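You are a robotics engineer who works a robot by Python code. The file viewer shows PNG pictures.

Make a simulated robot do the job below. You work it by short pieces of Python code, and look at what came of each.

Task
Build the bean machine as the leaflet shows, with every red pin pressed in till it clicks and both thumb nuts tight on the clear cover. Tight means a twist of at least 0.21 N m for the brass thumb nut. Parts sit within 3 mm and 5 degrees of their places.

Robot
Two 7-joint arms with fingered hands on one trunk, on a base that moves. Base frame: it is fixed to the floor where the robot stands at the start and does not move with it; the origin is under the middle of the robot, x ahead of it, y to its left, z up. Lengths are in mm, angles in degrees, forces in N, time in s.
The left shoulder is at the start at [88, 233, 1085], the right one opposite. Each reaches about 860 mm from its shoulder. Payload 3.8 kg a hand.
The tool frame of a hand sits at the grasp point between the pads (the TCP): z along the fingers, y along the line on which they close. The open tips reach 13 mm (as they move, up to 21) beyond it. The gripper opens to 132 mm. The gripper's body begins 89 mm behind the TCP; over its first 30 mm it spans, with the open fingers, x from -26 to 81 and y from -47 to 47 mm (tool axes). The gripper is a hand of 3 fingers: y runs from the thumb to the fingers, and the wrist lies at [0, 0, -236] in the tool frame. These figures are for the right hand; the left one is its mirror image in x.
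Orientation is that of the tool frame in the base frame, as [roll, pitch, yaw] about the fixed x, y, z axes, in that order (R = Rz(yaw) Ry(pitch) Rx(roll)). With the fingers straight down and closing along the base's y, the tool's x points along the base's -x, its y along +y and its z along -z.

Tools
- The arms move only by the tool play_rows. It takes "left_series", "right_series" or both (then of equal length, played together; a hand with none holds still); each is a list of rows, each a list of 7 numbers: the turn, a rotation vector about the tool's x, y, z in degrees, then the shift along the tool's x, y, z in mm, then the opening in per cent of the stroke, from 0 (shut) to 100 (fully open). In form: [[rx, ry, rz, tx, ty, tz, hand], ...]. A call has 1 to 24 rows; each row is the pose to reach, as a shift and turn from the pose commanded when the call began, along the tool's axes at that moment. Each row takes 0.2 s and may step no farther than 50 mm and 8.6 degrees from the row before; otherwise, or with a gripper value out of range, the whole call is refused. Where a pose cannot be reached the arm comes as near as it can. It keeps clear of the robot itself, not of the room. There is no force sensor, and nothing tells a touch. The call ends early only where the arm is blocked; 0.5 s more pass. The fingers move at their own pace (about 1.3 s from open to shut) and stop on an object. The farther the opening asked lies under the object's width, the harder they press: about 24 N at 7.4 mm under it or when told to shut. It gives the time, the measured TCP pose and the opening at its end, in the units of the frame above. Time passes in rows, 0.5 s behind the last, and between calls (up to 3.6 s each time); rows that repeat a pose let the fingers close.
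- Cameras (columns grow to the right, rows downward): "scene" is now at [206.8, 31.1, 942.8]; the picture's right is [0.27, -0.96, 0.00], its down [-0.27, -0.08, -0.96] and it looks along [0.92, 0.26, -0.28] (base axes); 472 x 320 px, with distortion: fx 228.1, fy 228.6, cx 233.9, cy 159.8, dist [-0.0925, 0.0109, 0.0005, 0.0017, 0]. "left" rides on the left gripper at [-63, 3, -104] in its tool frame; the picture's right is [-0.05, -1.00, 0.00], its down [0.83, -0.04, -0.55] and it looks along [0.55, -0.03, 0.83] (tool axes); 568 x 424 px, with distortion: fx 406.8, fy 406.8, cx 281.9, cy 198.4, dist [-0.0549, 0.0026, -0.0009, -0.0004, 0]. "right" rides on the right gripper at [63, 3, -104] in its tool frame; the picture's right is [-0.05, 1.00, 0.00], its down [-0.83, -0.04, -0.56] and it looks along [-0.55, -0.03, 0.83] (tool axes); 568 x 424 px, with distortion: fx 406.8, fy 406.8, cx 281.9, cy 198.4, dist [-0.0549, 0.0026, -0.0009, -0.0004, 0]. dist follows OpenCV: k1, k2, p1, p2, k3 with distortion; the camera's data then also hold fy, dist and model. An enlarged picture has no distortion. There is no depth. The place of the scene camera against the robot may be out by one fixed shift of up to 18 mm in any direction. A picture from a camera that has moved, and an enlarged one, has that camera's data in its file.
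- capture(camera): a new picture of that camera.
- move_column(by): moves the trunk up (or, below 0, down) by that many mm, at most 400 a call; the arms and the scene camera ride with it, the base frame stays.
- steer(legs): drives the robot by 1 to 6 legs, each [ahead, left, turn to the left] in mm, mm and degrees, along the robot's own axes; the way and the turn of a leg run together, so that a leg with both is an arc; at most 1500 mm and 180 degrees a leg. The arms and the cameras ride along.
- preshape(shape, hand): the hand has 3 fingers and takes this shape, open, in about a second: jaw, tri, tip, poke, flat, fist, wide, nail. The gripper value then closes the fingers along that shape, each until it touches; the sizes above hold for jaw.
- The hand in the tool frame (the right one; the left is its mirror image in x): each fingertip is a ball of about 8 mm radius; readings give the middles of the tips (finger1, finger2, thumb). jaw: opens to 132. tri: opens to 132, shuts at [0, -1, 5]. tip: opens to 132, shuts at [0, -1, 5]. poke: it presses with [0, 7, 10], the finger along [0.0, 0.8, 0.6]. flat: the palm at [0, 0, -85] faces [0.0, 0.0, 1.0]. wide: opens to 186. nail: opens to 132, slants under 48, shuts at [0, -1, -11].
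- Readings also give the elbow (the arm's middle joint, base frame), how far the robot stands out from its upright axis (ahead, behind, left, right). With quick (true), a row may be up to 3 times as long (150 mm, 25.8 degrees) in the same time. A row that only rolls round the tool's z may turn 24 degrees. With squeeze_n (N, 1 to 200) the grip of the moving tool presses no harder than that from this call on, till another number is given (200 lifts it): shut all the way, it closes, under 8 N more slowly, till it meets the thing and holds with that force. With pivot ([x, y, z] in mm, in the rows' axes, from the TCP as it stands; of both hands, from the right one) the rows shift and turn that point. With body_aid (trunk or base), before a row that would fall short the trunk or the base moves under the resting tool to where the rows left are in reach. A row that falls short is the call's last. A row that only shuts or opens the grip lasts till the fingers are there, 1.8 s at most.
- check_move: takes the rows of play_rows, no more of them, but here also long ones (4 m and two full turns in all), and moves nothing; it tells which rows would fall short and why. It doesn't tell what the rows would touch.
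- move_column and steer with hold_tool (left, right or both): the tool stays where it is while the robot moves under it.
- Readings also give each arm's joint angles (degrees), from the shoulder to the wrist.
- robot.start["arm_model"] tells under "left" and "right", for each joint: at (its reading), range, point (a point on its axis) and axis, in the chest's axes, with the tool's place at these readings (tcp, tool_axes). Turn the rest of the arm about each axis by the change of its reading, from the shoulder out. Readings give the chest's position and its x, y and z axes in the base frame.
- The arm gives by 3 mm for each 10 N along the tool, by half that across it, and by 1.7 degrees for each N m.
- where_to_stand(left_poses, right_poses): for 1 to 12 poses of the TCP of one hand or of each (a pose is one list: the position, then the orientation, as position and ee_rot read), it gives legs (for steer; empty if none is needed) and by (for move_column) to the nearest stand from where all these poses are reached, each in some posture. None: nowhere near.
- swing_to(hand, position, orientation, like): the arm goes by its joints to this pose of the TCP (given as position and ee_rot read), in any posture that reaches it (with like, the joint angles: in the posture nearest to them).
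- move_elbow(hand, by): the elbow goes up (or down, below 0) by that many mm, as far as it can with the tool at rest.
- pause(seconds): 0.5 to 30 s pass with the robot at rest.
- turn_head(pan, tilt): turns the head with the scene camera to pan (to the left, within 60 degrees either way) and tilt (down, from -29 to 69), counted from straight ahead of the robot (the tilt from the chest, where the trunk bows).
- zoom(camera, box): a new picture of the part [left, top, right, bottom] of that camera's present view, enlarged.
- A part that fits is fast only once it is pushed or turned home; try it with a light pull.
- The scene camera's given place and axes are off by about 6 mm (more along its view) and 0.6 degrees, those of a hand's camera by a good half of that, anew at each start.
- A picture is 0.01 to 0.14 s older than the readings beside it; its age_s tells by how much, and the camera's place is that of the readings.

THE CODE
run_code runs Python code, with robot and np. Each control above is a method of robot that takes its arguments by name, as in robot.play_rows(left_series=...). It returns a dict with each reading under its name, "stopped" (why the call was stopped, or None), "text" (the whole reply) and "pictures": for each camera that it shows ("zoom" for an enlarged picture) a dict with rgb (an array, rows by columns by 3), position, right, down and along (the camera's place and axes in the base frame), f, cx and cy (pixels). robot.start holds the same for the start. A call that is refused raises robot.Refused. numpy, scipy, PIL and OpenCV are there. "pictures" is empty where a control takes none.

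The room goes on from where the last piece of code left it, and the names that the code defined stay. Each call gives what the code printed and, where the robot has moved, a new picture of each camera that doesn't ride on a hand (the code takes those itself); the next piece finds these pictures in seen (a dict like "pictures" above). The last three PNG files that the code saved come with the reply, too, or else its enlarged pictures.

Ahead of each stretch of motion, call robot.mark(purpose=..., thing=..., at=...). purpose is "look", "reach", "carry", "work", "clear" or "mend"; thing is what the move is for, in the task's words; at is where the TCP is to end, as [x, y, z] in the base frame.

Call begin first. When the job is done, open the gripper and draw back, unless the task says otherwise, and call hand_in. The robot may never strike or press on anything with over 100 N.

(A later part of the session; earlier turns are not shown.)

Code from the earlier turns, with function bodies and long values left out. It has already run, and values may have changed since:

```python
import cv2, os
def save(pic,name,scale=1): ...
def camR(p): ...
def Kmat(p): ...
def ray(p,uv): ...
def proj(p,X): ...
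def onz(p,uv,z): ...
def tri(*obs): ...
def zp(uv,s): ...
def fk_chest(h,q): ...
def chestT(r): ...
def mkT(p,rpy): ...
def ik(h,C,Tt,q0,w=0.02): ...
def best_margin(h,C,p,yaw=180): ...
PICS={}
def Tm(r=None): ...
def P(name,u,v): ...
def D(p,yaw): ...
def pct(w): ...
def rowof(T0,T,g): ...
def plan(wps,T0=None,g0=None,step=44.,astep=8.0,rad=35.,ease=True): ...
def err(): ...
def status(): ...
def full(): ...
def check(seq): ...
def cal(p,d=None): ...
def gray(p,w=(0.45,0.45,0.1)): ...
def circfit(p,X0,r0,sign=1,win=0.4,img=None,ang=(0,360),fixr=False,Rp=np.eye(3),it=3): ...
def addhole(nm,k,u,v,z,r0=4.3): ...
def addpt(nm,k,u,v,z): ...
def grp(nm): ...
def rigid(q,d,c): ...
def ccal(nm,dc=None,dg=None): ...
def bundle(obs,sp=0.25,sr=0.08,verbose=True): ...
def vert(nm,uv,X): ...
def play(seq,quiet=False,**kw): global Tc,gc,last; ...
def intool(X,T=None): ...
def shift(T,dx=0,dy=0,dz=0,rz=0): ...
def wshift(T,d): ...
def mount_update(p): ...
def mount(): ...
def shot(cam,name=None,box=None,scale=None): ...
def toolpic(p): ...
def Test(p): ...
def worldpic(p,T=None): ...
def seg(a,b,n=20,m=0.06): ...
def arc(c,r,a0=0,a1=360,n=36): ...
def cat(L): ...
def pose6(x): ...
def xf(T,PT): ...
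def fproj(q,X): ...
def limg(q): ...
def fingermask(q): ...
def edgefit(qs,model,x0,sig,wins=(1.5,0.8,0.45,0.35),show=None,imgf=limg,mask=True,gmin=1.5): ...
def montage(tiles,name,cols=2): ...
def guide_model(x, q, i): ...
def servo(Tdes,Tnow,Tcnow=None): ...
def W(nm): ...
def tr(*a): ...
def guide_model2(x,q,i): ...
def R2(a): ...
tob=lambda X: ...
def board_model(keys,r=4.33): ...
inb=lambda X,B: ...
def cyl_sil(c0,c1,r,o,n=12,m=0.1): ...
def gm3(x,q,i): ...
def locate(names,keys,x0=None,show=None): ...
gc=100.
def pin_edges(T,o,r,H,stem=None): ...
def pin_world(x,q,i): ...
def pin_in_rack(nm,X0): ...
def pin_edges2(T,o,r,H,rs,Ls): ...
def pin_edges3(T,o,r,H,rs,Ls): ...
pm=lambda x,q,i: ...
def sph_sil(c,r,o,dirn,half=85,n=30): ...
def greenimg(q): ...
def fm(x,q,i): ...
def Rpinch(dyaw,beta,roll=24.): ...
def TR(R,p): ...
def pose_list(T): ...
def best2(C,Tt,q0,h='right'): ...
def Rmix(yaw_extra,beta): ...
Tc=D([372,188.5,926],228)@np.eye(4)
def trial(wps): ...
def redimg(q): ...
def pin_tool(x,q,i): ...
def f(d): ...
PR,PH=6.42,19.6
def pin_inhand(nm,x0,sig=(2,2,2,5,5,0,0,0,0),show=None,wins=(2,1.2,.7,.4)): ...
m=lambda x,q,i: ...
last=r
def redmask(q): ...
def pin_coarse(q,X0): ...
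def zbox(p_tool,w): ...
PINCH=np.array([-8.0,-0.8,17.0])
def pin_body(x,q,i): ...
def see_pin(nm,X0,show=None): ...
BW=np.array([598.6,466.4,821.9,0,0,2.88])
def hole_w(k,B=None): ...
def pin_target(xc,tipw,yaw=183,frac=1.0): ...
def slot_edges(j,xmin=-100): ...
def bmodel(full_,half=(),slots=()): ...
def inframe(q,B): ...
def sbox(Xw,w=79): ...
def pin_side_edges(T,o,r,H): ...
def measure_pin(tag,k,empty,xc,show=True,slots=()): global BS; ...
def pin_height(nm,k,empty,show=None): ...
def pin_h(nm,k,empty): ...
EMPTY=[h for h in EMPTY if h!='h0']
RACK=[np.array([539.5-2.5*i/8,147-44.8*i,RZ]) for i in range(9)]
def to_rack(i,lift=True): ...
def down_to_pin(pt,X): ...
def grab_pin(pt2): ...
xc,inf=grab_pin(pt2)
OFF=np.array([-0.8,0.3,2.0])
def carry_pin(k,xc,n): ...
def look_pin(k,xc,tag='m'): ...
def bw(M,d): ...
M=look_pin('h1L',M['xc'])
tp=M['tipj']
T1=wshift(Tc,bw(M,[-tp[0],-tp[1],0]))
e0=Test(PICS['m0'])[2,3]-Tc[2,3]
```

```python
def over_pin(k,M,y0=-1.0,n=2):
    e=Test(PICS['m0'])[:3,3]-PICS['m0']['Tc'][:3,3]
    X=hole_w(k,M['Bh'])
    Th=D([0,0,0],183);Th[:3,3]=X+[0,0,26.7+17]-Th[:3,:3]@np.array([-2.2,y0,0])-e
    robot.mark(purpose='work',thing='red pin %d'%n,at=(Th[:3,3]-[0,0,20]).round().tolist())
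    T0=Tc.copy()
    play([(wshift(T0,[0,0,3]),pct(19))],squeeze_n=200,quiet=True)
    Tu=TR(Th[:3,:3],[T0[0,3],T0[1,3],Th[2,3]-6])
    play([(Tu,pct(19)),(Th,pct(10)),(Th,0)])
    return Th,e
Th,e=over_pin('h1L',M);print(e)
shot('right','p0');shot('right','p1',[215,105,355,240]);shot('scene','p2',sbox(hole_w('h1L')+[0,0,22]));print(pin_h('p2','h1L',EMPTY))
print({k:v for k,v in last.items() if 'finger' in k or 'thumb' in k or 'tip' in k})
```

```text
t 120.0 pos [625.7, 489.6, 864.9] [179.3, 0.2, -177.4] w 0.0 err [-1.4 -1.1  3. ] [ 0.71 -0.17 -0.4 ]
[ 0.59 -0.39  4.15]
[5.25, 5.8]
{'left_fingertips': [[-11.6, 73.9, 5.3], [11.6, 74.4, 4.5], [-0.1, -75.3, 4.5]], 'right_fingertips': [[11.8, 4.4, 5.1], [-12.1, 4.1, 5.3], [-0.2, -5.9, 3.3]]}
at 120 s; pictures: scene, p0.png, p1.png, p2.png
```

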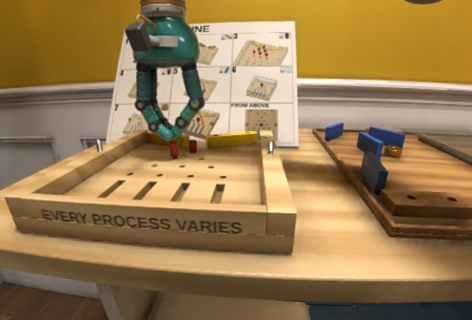

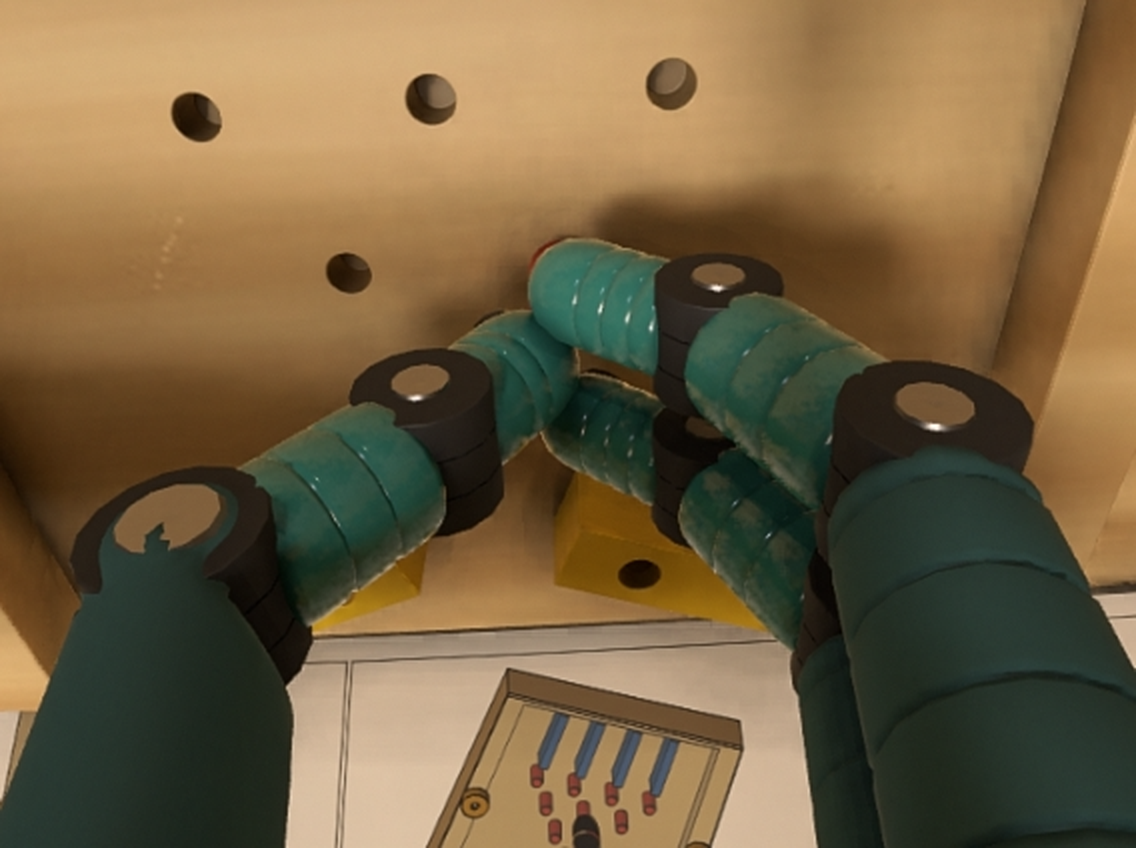

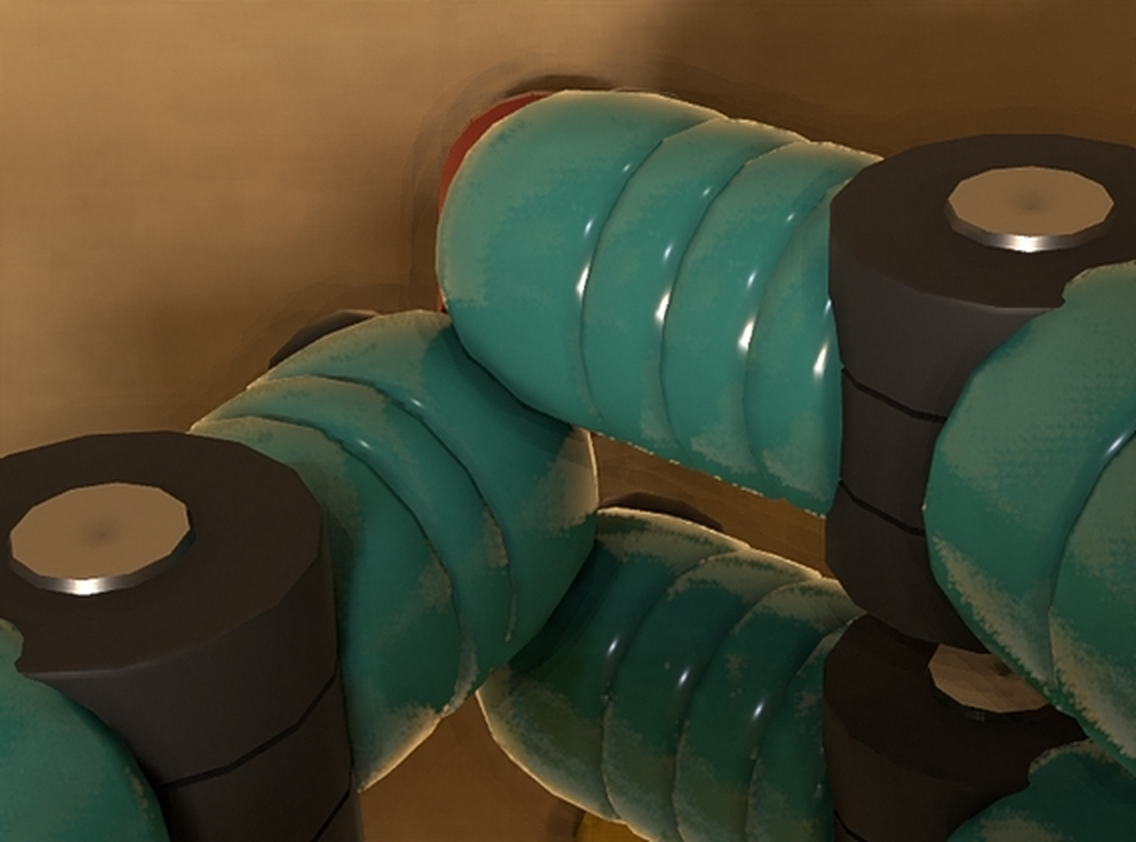

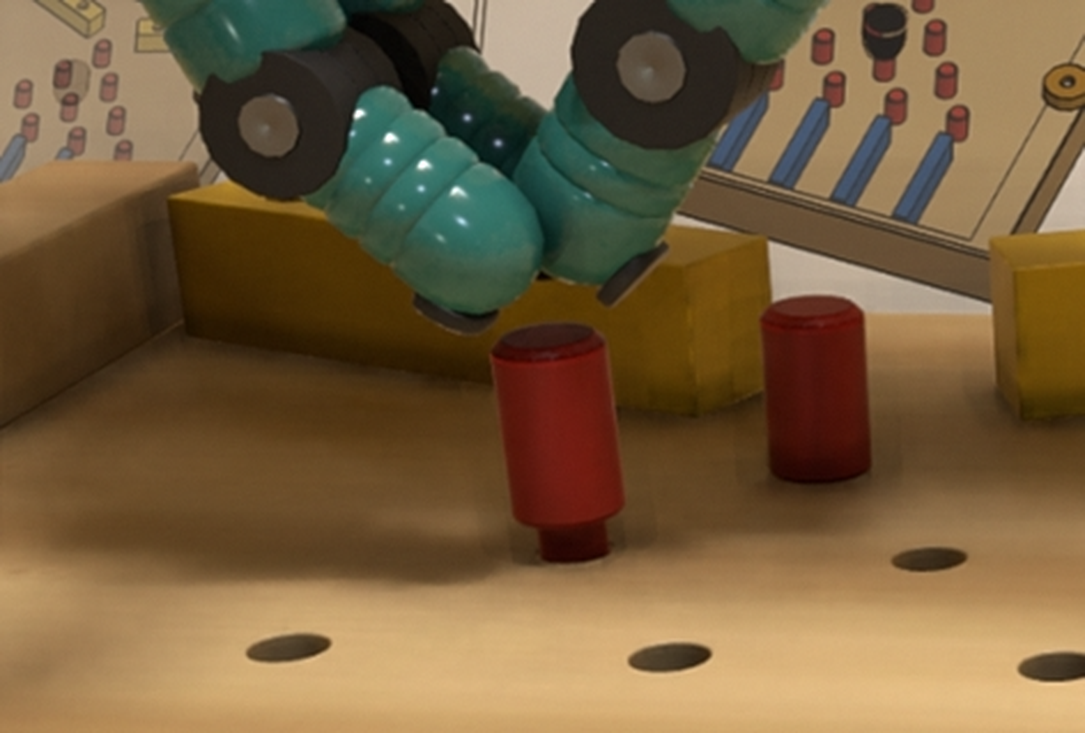

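```python
def board_now(nm,vis,slots=()):
    xb,sd,inf=edgefit([W(nm)],bmodel(vis,[],slots),BW,[3,3,0.8,.12,.12,.15],wins=(3,1.5,.8,.4))
    return pose6(xb),inf
Bh,inf=board_now('p0',['h1R','h2R','h2M','h2L'])
T=Test(PICS['p0']);ptop=intool(hole_w('h1L',Bh)+[0,0,26.5],T);print(ptop,inf)
TC0=shift(Tc,ptop[0]+2.2,ptop[1],ptop[2]-11.3)   # pin top at tool (-2.2,0,11.3)
def prow(y,z): return (shift(TC0,0,-y,z),0)
play([prow(-4,-1),prow(-2,2),prow(0.3,4.5),prow(1,9)])
shot('scene','p2',sbox(hole_w('h1L')+[0,0,22]));print(pin_h('p2','h1L',EMPTY),last['right_fingertips'])
```

```text
[-3.47 -0.07 16.83] (96, 0.035)
t 121.3 pos [629.3, 490.1, 853.6] [179.2, 0.2, -177.4] w 0.0 err [0.9 0.4 6.3] [ 0.81 -0.16 -0.4 ]
[2.15, 1.45] [[11.8, 0.8, 3.7], [-12.4, 1.0, 3.8], [-0.1, -1.1, 1.1]]
at 121 s; pictures: scene, p2.png
```

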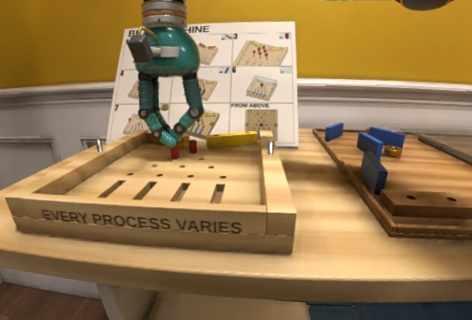

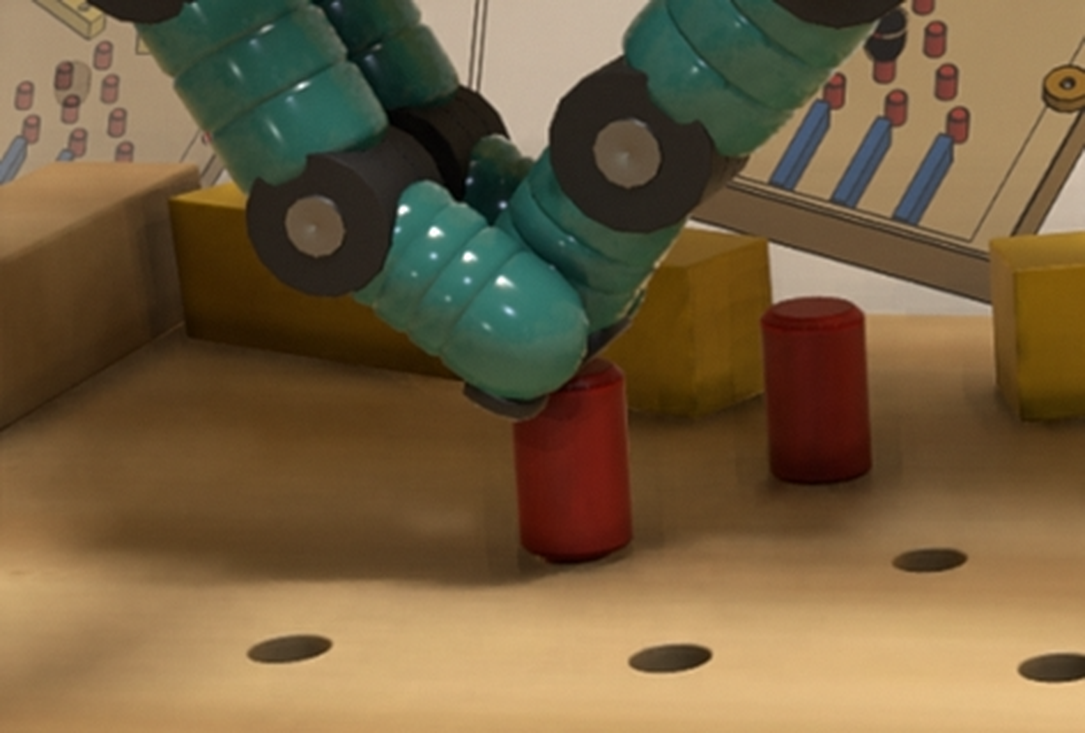

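```python
play([prow(0.3,12.5),prow(0.5,16)])
shot('scene','p2',sbox(hole_w('h1L')+[0,0,22]));print(pin_h('p2','h1L',EMPTY),last['right_fingertips'])
```

```text
t 121.8 pos [628.3, 490.7, 852.7] [179.3, 0.3, -177.5] w 0.0 err [-0.1  0.5 12.4] [ 0.71 -0.27 -0.5 ]
[0.3, 0.45] [[11.8, -0.2, 4.0], [-12.4, 1.0, 3.8], [-0.3, 0.5, -0.1]]
at 122 s; pictures: scene, p2.png
```

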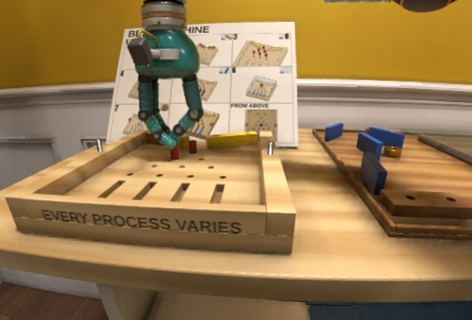

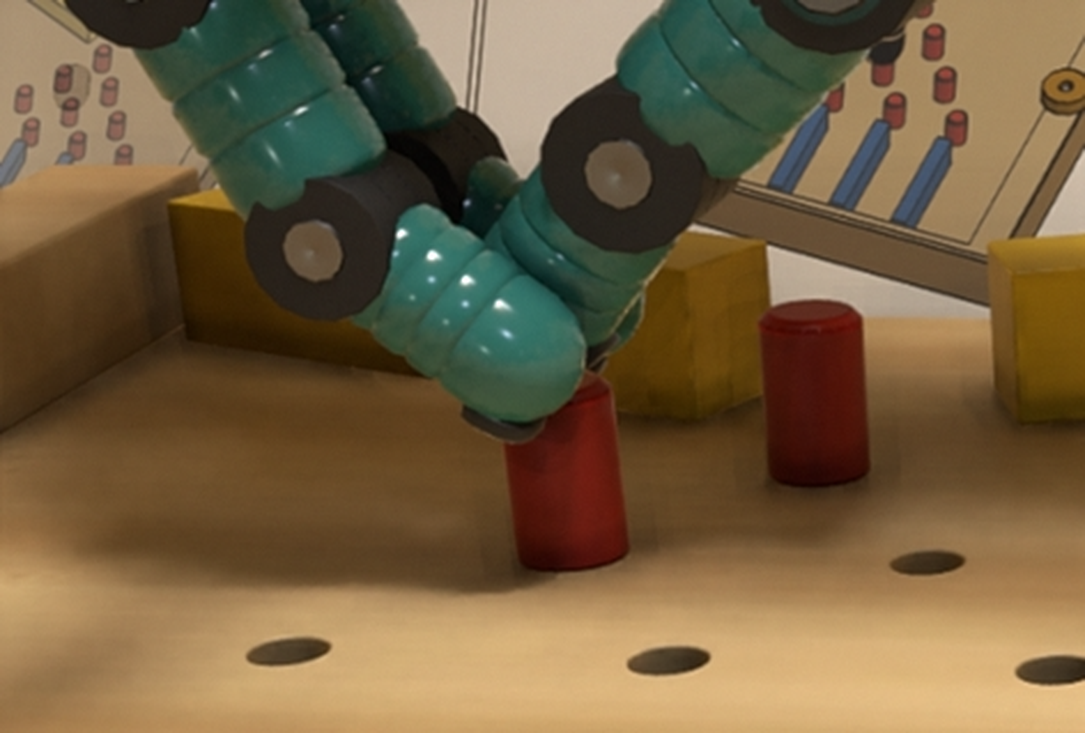

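```python
EMPTY=[h for h in EMPTY if h!='h1L']
def to_rack(i):
    X0=RACK[i]
    Th=D([X0[0]-6,X0[1],877],183)
    robot.mark(purpose='reach',thing='red pin %d'%(i+2),at=[round(X0[0]-8),round(X0[1]),840])
    p0=Tc[:3,3].copy();f=(343-p0[1])/(Th[1,3]-p0[1]);pm=p0+f*(Th[:3,3]-p0)
    seq=[(wshift(Tc,[0,0,16]),0)]
    wps=[(D([p0[0],p0[1],895],183),pct(8)),(D([pm[0],pm[1],905],183),pct(21)),(wshift(Th,[0,20,22]),None),(Th,None)]
    play(seq+plan(wps,T0=seq[0][0],g0=0,step=46,rad=35),squeeze_n=200)
    return see_pin('a',X0)
def down_to_pin(pt,X,ff=(0,-2.0,0)):
    d=pt-PINCH+np.array(ff)
    Tg=shift(Tc,*d)
    play(plan([(shift(Tc,d[0],d[1],14),None),(Tg,None)],step=20,rad=8))
    return see_pin('b',X)
X,pt,s,inf=to_rack(1)
shot('scene','q',sbox(hole_w('h1L')+[0,0,12]));print('last pin',pin_h('q','h1L',EMPTY))
assert s>0.8 and inf[0]>80 and np.linalg.norm(X-RACK[1])<4
X2,pt2,s,inf=down_to_pin(pt,X)
assert s>0.8 and inf[0]>80 and np.linalg.norm(pt2-PINCH)<3.5
xc,inf=grab_pin(pt2)
```

```text
t 124.7 pos [530.8, 102.5, 874.7] [179.3, 0.1, -177.4] w 19.9 err [-2.4  0.3 -2.3] [ 0.7  -0.07 -0.4 ]
a pin [539.25 101.4  822.29] tool [-8.12 -2.33 52.61] fill 0.95 (102, 0.041)
last pin [0.5, 0.5]
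t 125.7 pos [531.9, 99.3, 841.0] [179.4, 0.0, -177.4] w 19.9 err [-1.6  0.6 -0.4] [ 0.6   0.03 -0.4 ]
b pin [538.17 100.38 822.35] tool [-7.07  0.61 17.74] fill 0.92 (102, 0.047)
t 127.4 pos [530.8, 101.3, 840.2] [179.4, 0.1, -177.4] w 11.8 err [-1.7  1.3 -1.2] [ 0.6  -0.07 -0.4 ]
gripped [-8.52 -0.19 16.68  4.14 -1.94] (60, 0.053)
at 127 s; pictures: scene, b.png, c.png, fit.png
```

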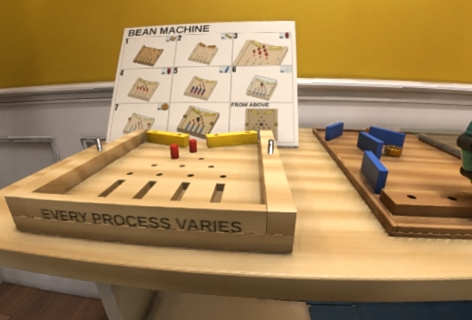

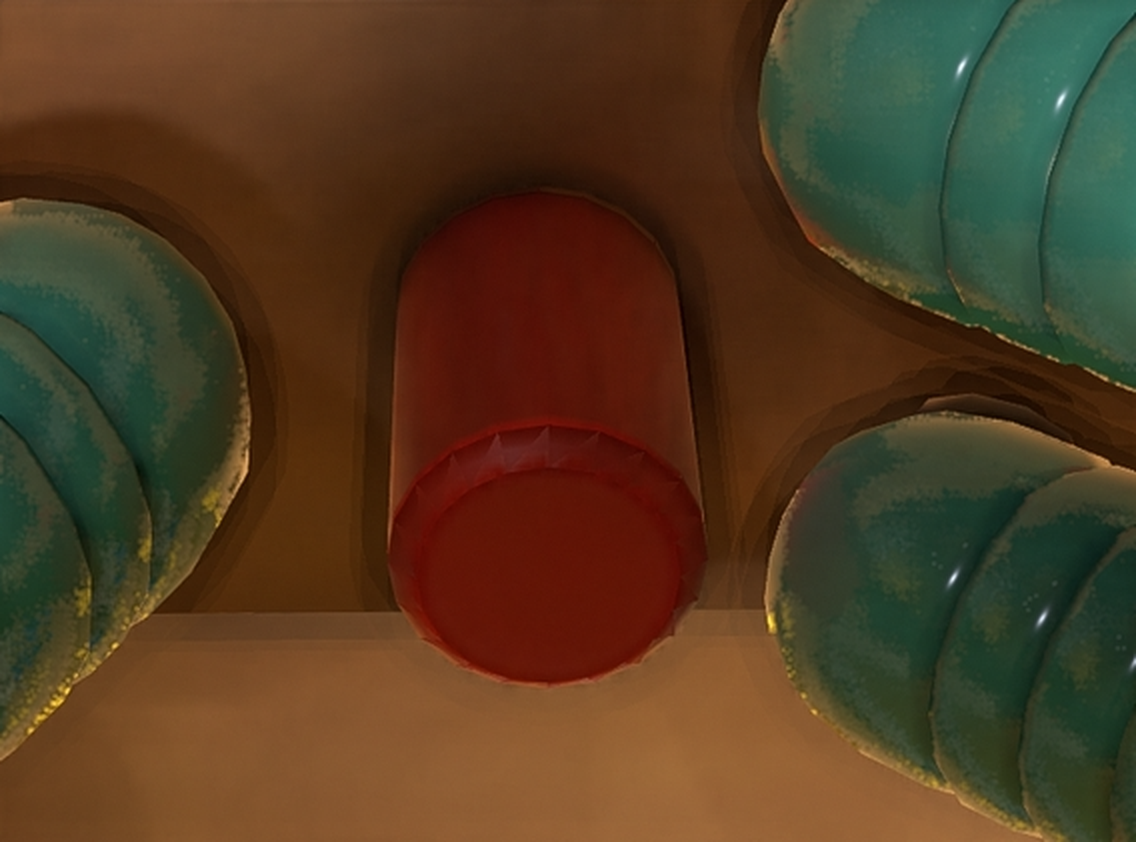

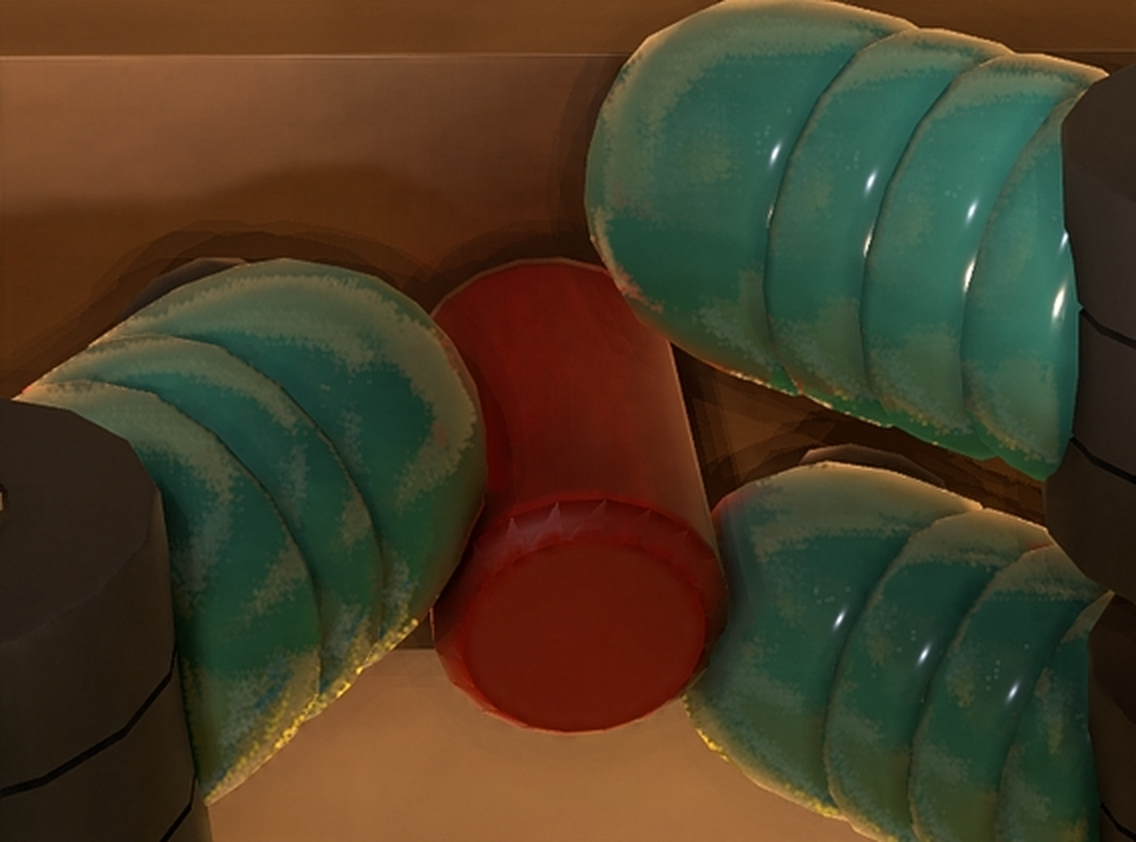

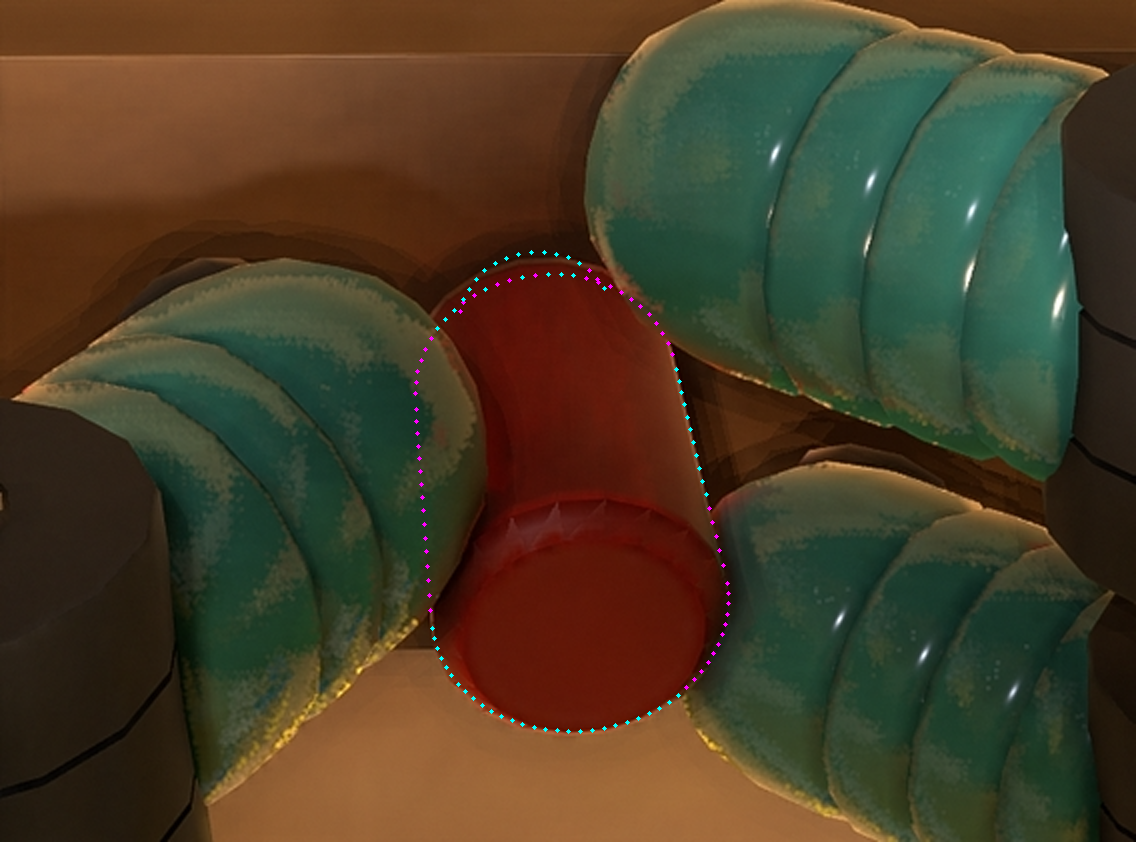

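```python
PINCH=np.array([-7.7,0.4,17.])
def pin_inrack(nm):
    xx,sd,inf=edgefit([toolpic(PICS[nm])],pin_tool,[*PINCH,0,0,0,PR,PH,0.2],(2,2,.7,5,5,0,0,0,0),wins=(2,1.2,.7,.4),mask=True)
    xx[8]=7.7
    return xx,inf
xc,inf=pin_inrack('c');print(xc,inf)
OFF=np.array([0.2,-0.6,3.2])
M=carry_pin('h1R',xc,3)
```

```text
[-7.39 -0.36 16.81  4.75  2.87  0.    6.42 19.6   7.7 ] (57, 0.031)
t 130.6 pos [623.0, 446.2, 858.9] [174.8, 2.9, -177.5] w 8.3 err [-0.3 -0.   2.8] [ 0.45 -0.02 -0.24]
m board [598.88 466.42 821.64  -0.03  -0.04   2.91] (90, 0.037) scene [599.62 466.7  821.85   0.01   0.36   2.79] (128, 0.068) 
 pin [-8.27 -0.55 16.75  4.59 -2.47] (38, 0.03) tip hand [ 0.38  0.28 11.93] joint [ 1.13  0.62 10.3 ] (71, 0.054) tilt [3.95 1.09]
at 131 s; pictures: scene, m2.png, fitb.png, fit.png
```

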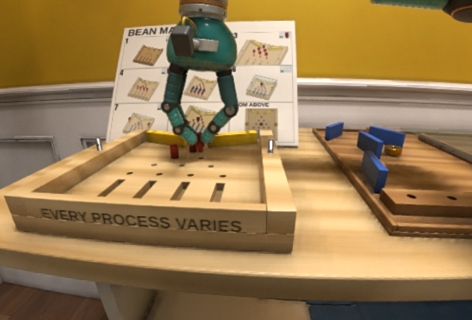

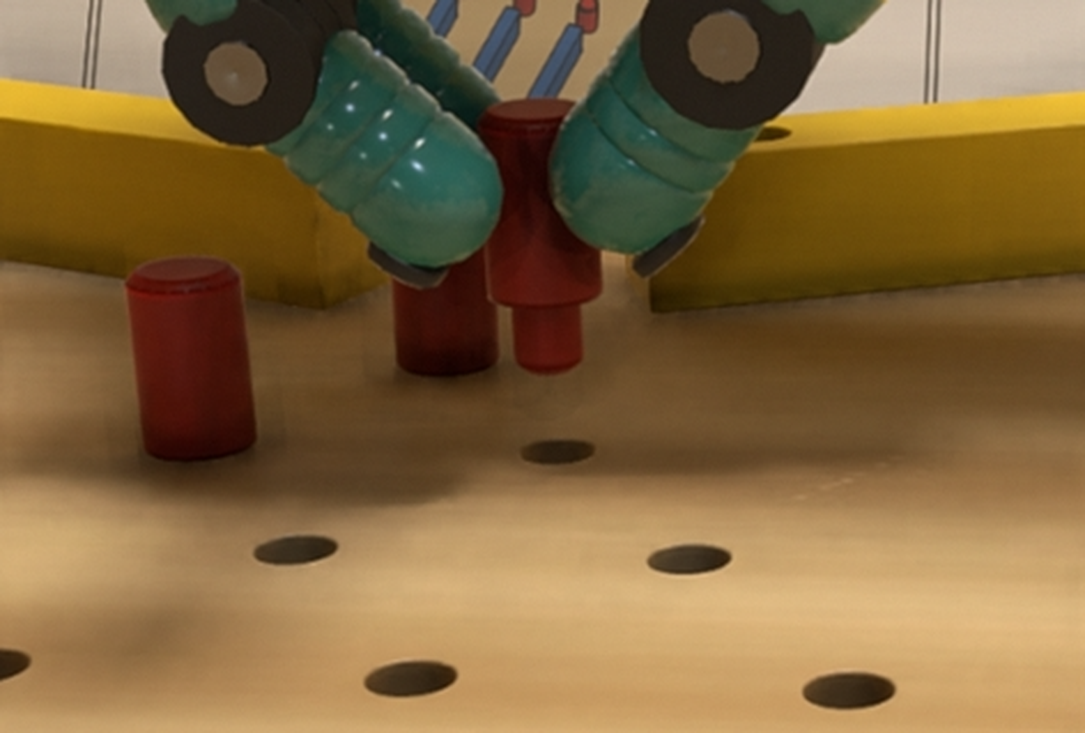

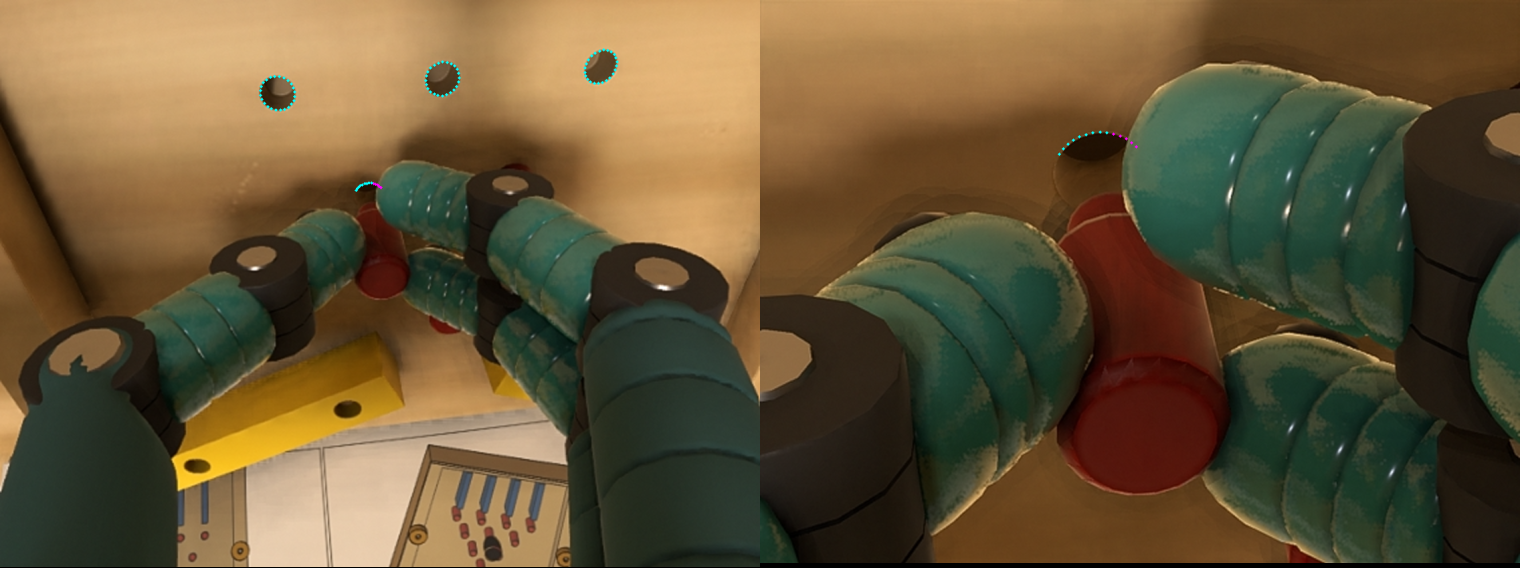

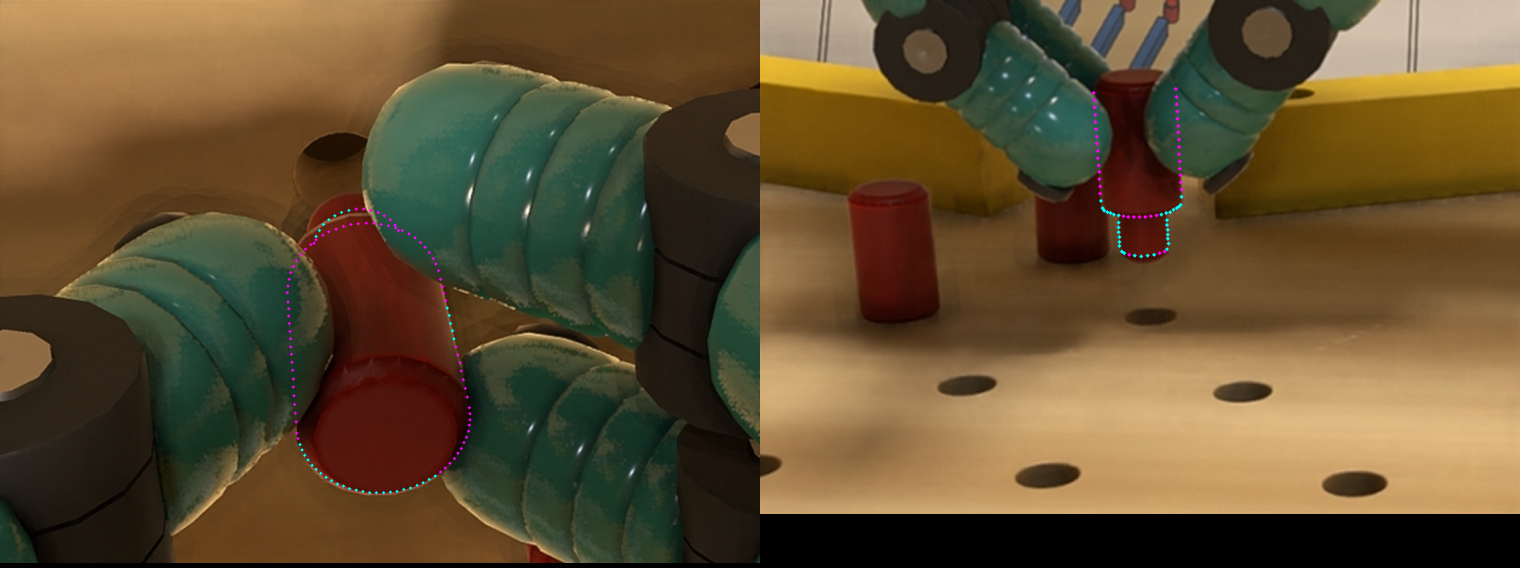

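```python
def pin_sil(q,x,shape):
    T=pose6(x);a=np.linspace(0,2*np.pi,48);mm=np.zeros(shape,np.uint8)
    def cyl(r,z0,z1):
        P=np.r_[np.c_[r*np.cos(a),r*np.sin(a),np.full(48,z0)],np.c_[r*np.cos(a),r*np.sin(a),np.full(48,z1)]]
        uv=fproj(q,P@T[:3,:3].T+T[:3,3]);cv2.fillConvexPoly(mm,cv2.convexHull((uv*8).round().astype(np.int32)),1,shift=3)
    cyl(PR,-PH,0)
    if x[8]>1: cyl(3.9,0,x[8])
    return mm>0
def pin_mis(q,x):
    im=q['rgb'].astype(float)+3;red=(im[...,0]/im[...,1]>2.2);fm=fingermask(q)
    s=pin_sil(q,x,red.shape);near=cv2.dilate(s.astype(np.uint8),np.ones((25,25),np.uint8))>0
    return int(((red^s)&near&~fm).sum())
def pin_inhand(nm,x0,sig=(2,2,2,5,5,0,0,0,0),show=None,wins=(1.2,.7,.4),stem=7.7):
    q=toolpic(PICS[nm]);out=[]
    for dry in (-4,-2,0,2,4):
        xs=np.array([*x0[:6],PR,PH,stem]);xs[4]+=dry;xs[0]+=np.radians(dry)*17
        xx,sd,inf=edgefit([q],pin_tool,xs,sig,wins=wins,mask=True)
        out.append((pin_mis(q,xx),xx,sd,inf))
    out.sort(key=lambda o:o[0]);m,xx,sd,inf=out[0]
    return xx,sd,inf+(m,)
M=look_pin('h1R',xc)
```

```text
m board [598.88 466.42 821.64  -0.03  -0.04   2.91] (90, 0.037) scene [599.59 466.69 821.86   0.01   0.38   2.78] (128, 0.07) 
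 pin [-7.17 -0.69 16.77  5.17  1.74] (46, 0.042, 1140) tip hand [-1.37  0.06 11.8 ] joint [-0.68  0.22 10.37] (85, 0.066) tilt [-0.1   0.07]
at 131 s; pictures: m2.png, fitb.png, fit.png
```

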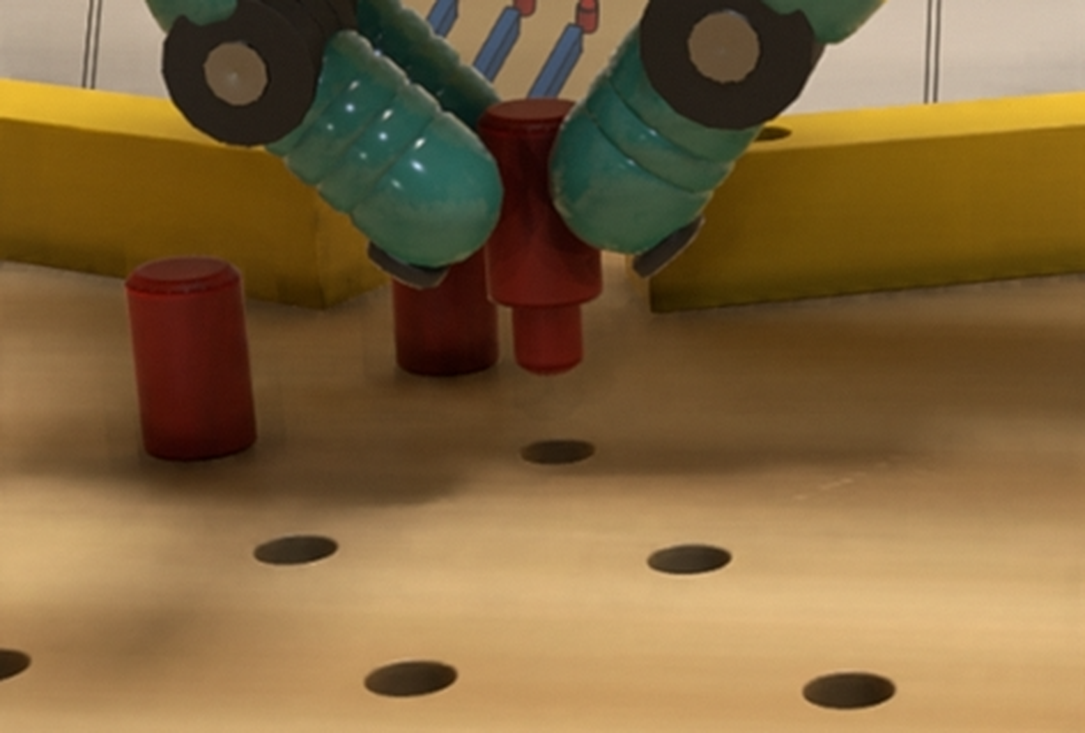

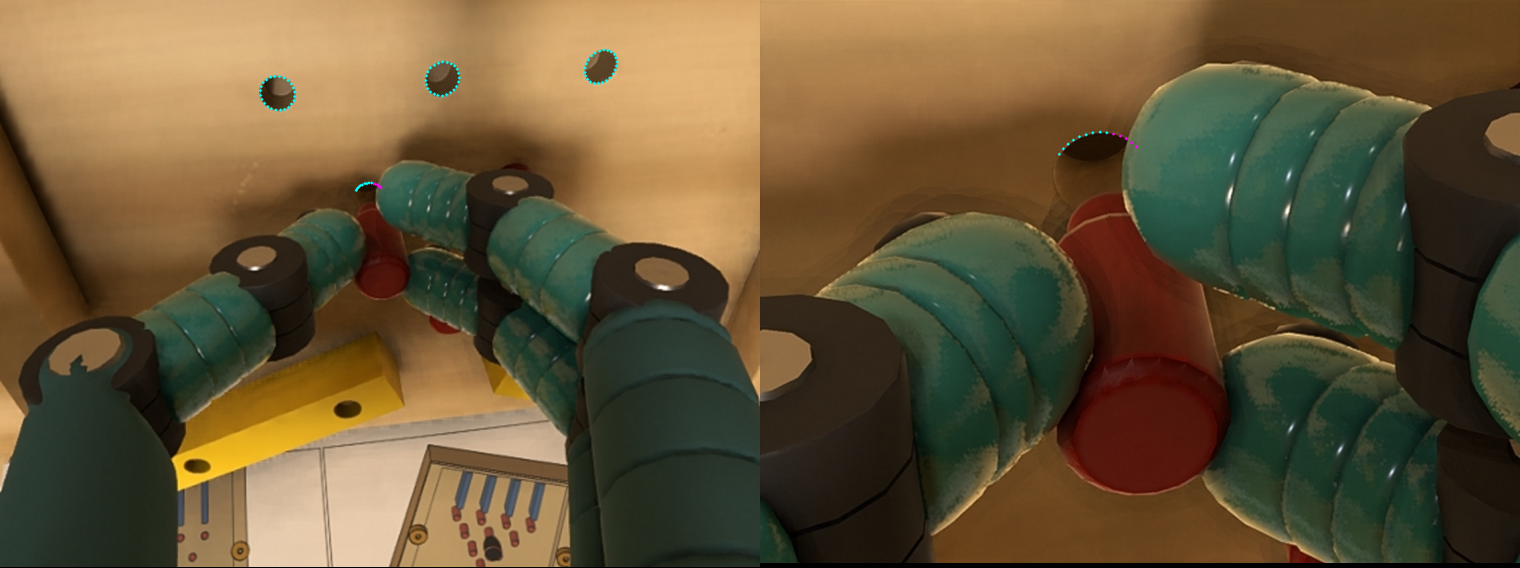

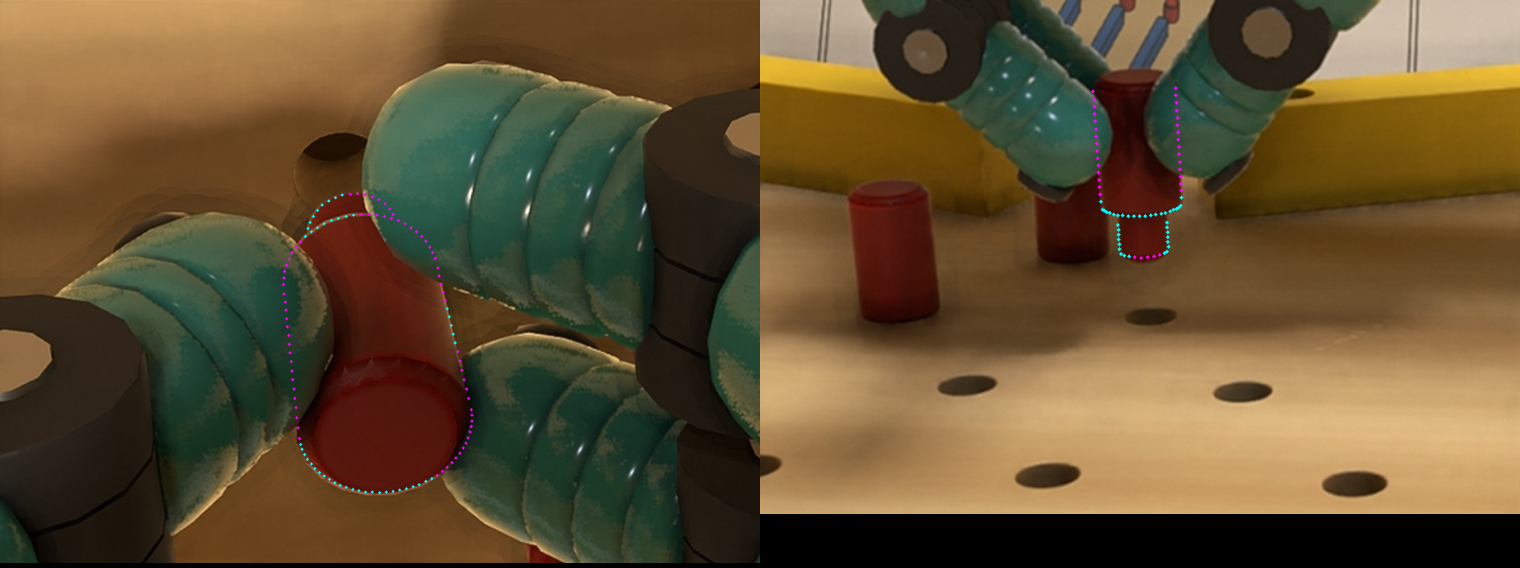

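```python
def insert_pin(k,M,ff=(0,-0.7,0)):
    tp=M['tipj']
    T1=wshift(Tc,bw(M,np.array([-tp[0],-tp[1],-(tp[2]-2.3)])+ff))
    play([(wshift(T1,[0,0,3.5]),gc),(T1,gc)])
    M=look_pin(k,M['xc']);tp=M['tipj']
    assert np.hypot(*tp[:2])<2.5 and 0.8<tp[2]<5 and np.linalg.norm(tp-M['tip'])<2
    T1=wshift(Tc,bw(M,[-tp[0],-tp[1],0]))
    play([(wshift(T1,[0,0,-1.2]),gc),(wshift(T1,[0,-0.2,-tp[2]-1.5]),gc),(wshift(T1,[0,-0.5,-tp[2]-5]),gc),(wshift(T1,[0,-0.8,-tp[2]-7.5]),gc)])
    shot('scene','n2',sbox(hole_w(k)+[0,0,12]));h=pin_h('n2',k,EMPTY);print('in',h,Tm()[2,3]-Tc[2,3])
    return M,h
M,h=insert_pin('h1R',M)
```

```text
t 131.5 pos [623.8, 446.0, 850.1] [174.7, 2.9, -177.6] w 8.2 err [-0.2  0.7  2.1] [ 0.55 -0.02 -0.34]
m board [599.22 467.19 821.29  -0.02  -0.03   2.85] (84, 0.04) scene [599.47 466.63 821.9   -0.01   0.34   2.73] (128, 0.065) 
 pin [-7.24 -0.84 16.79  4.94  1.51] (45, 0.035, 1196) tip hand [ 0.09 -1.01  3.56] joint [ 0.32 -0.94  2.63] (86, 0.049) tilt [-0.05  0.31]
t 132.7 pos [623.5, 446.6, 843.5] [174.6, 3.0, -177.5] w 8.8 err [-0.1  1.2  5.6] [ 0.65 -0.11 -0.23]
in [6.15, 5.15] 5.603270306402351
at 133 s; pictures: scene, fitb.png, fit.png, n2.png
```

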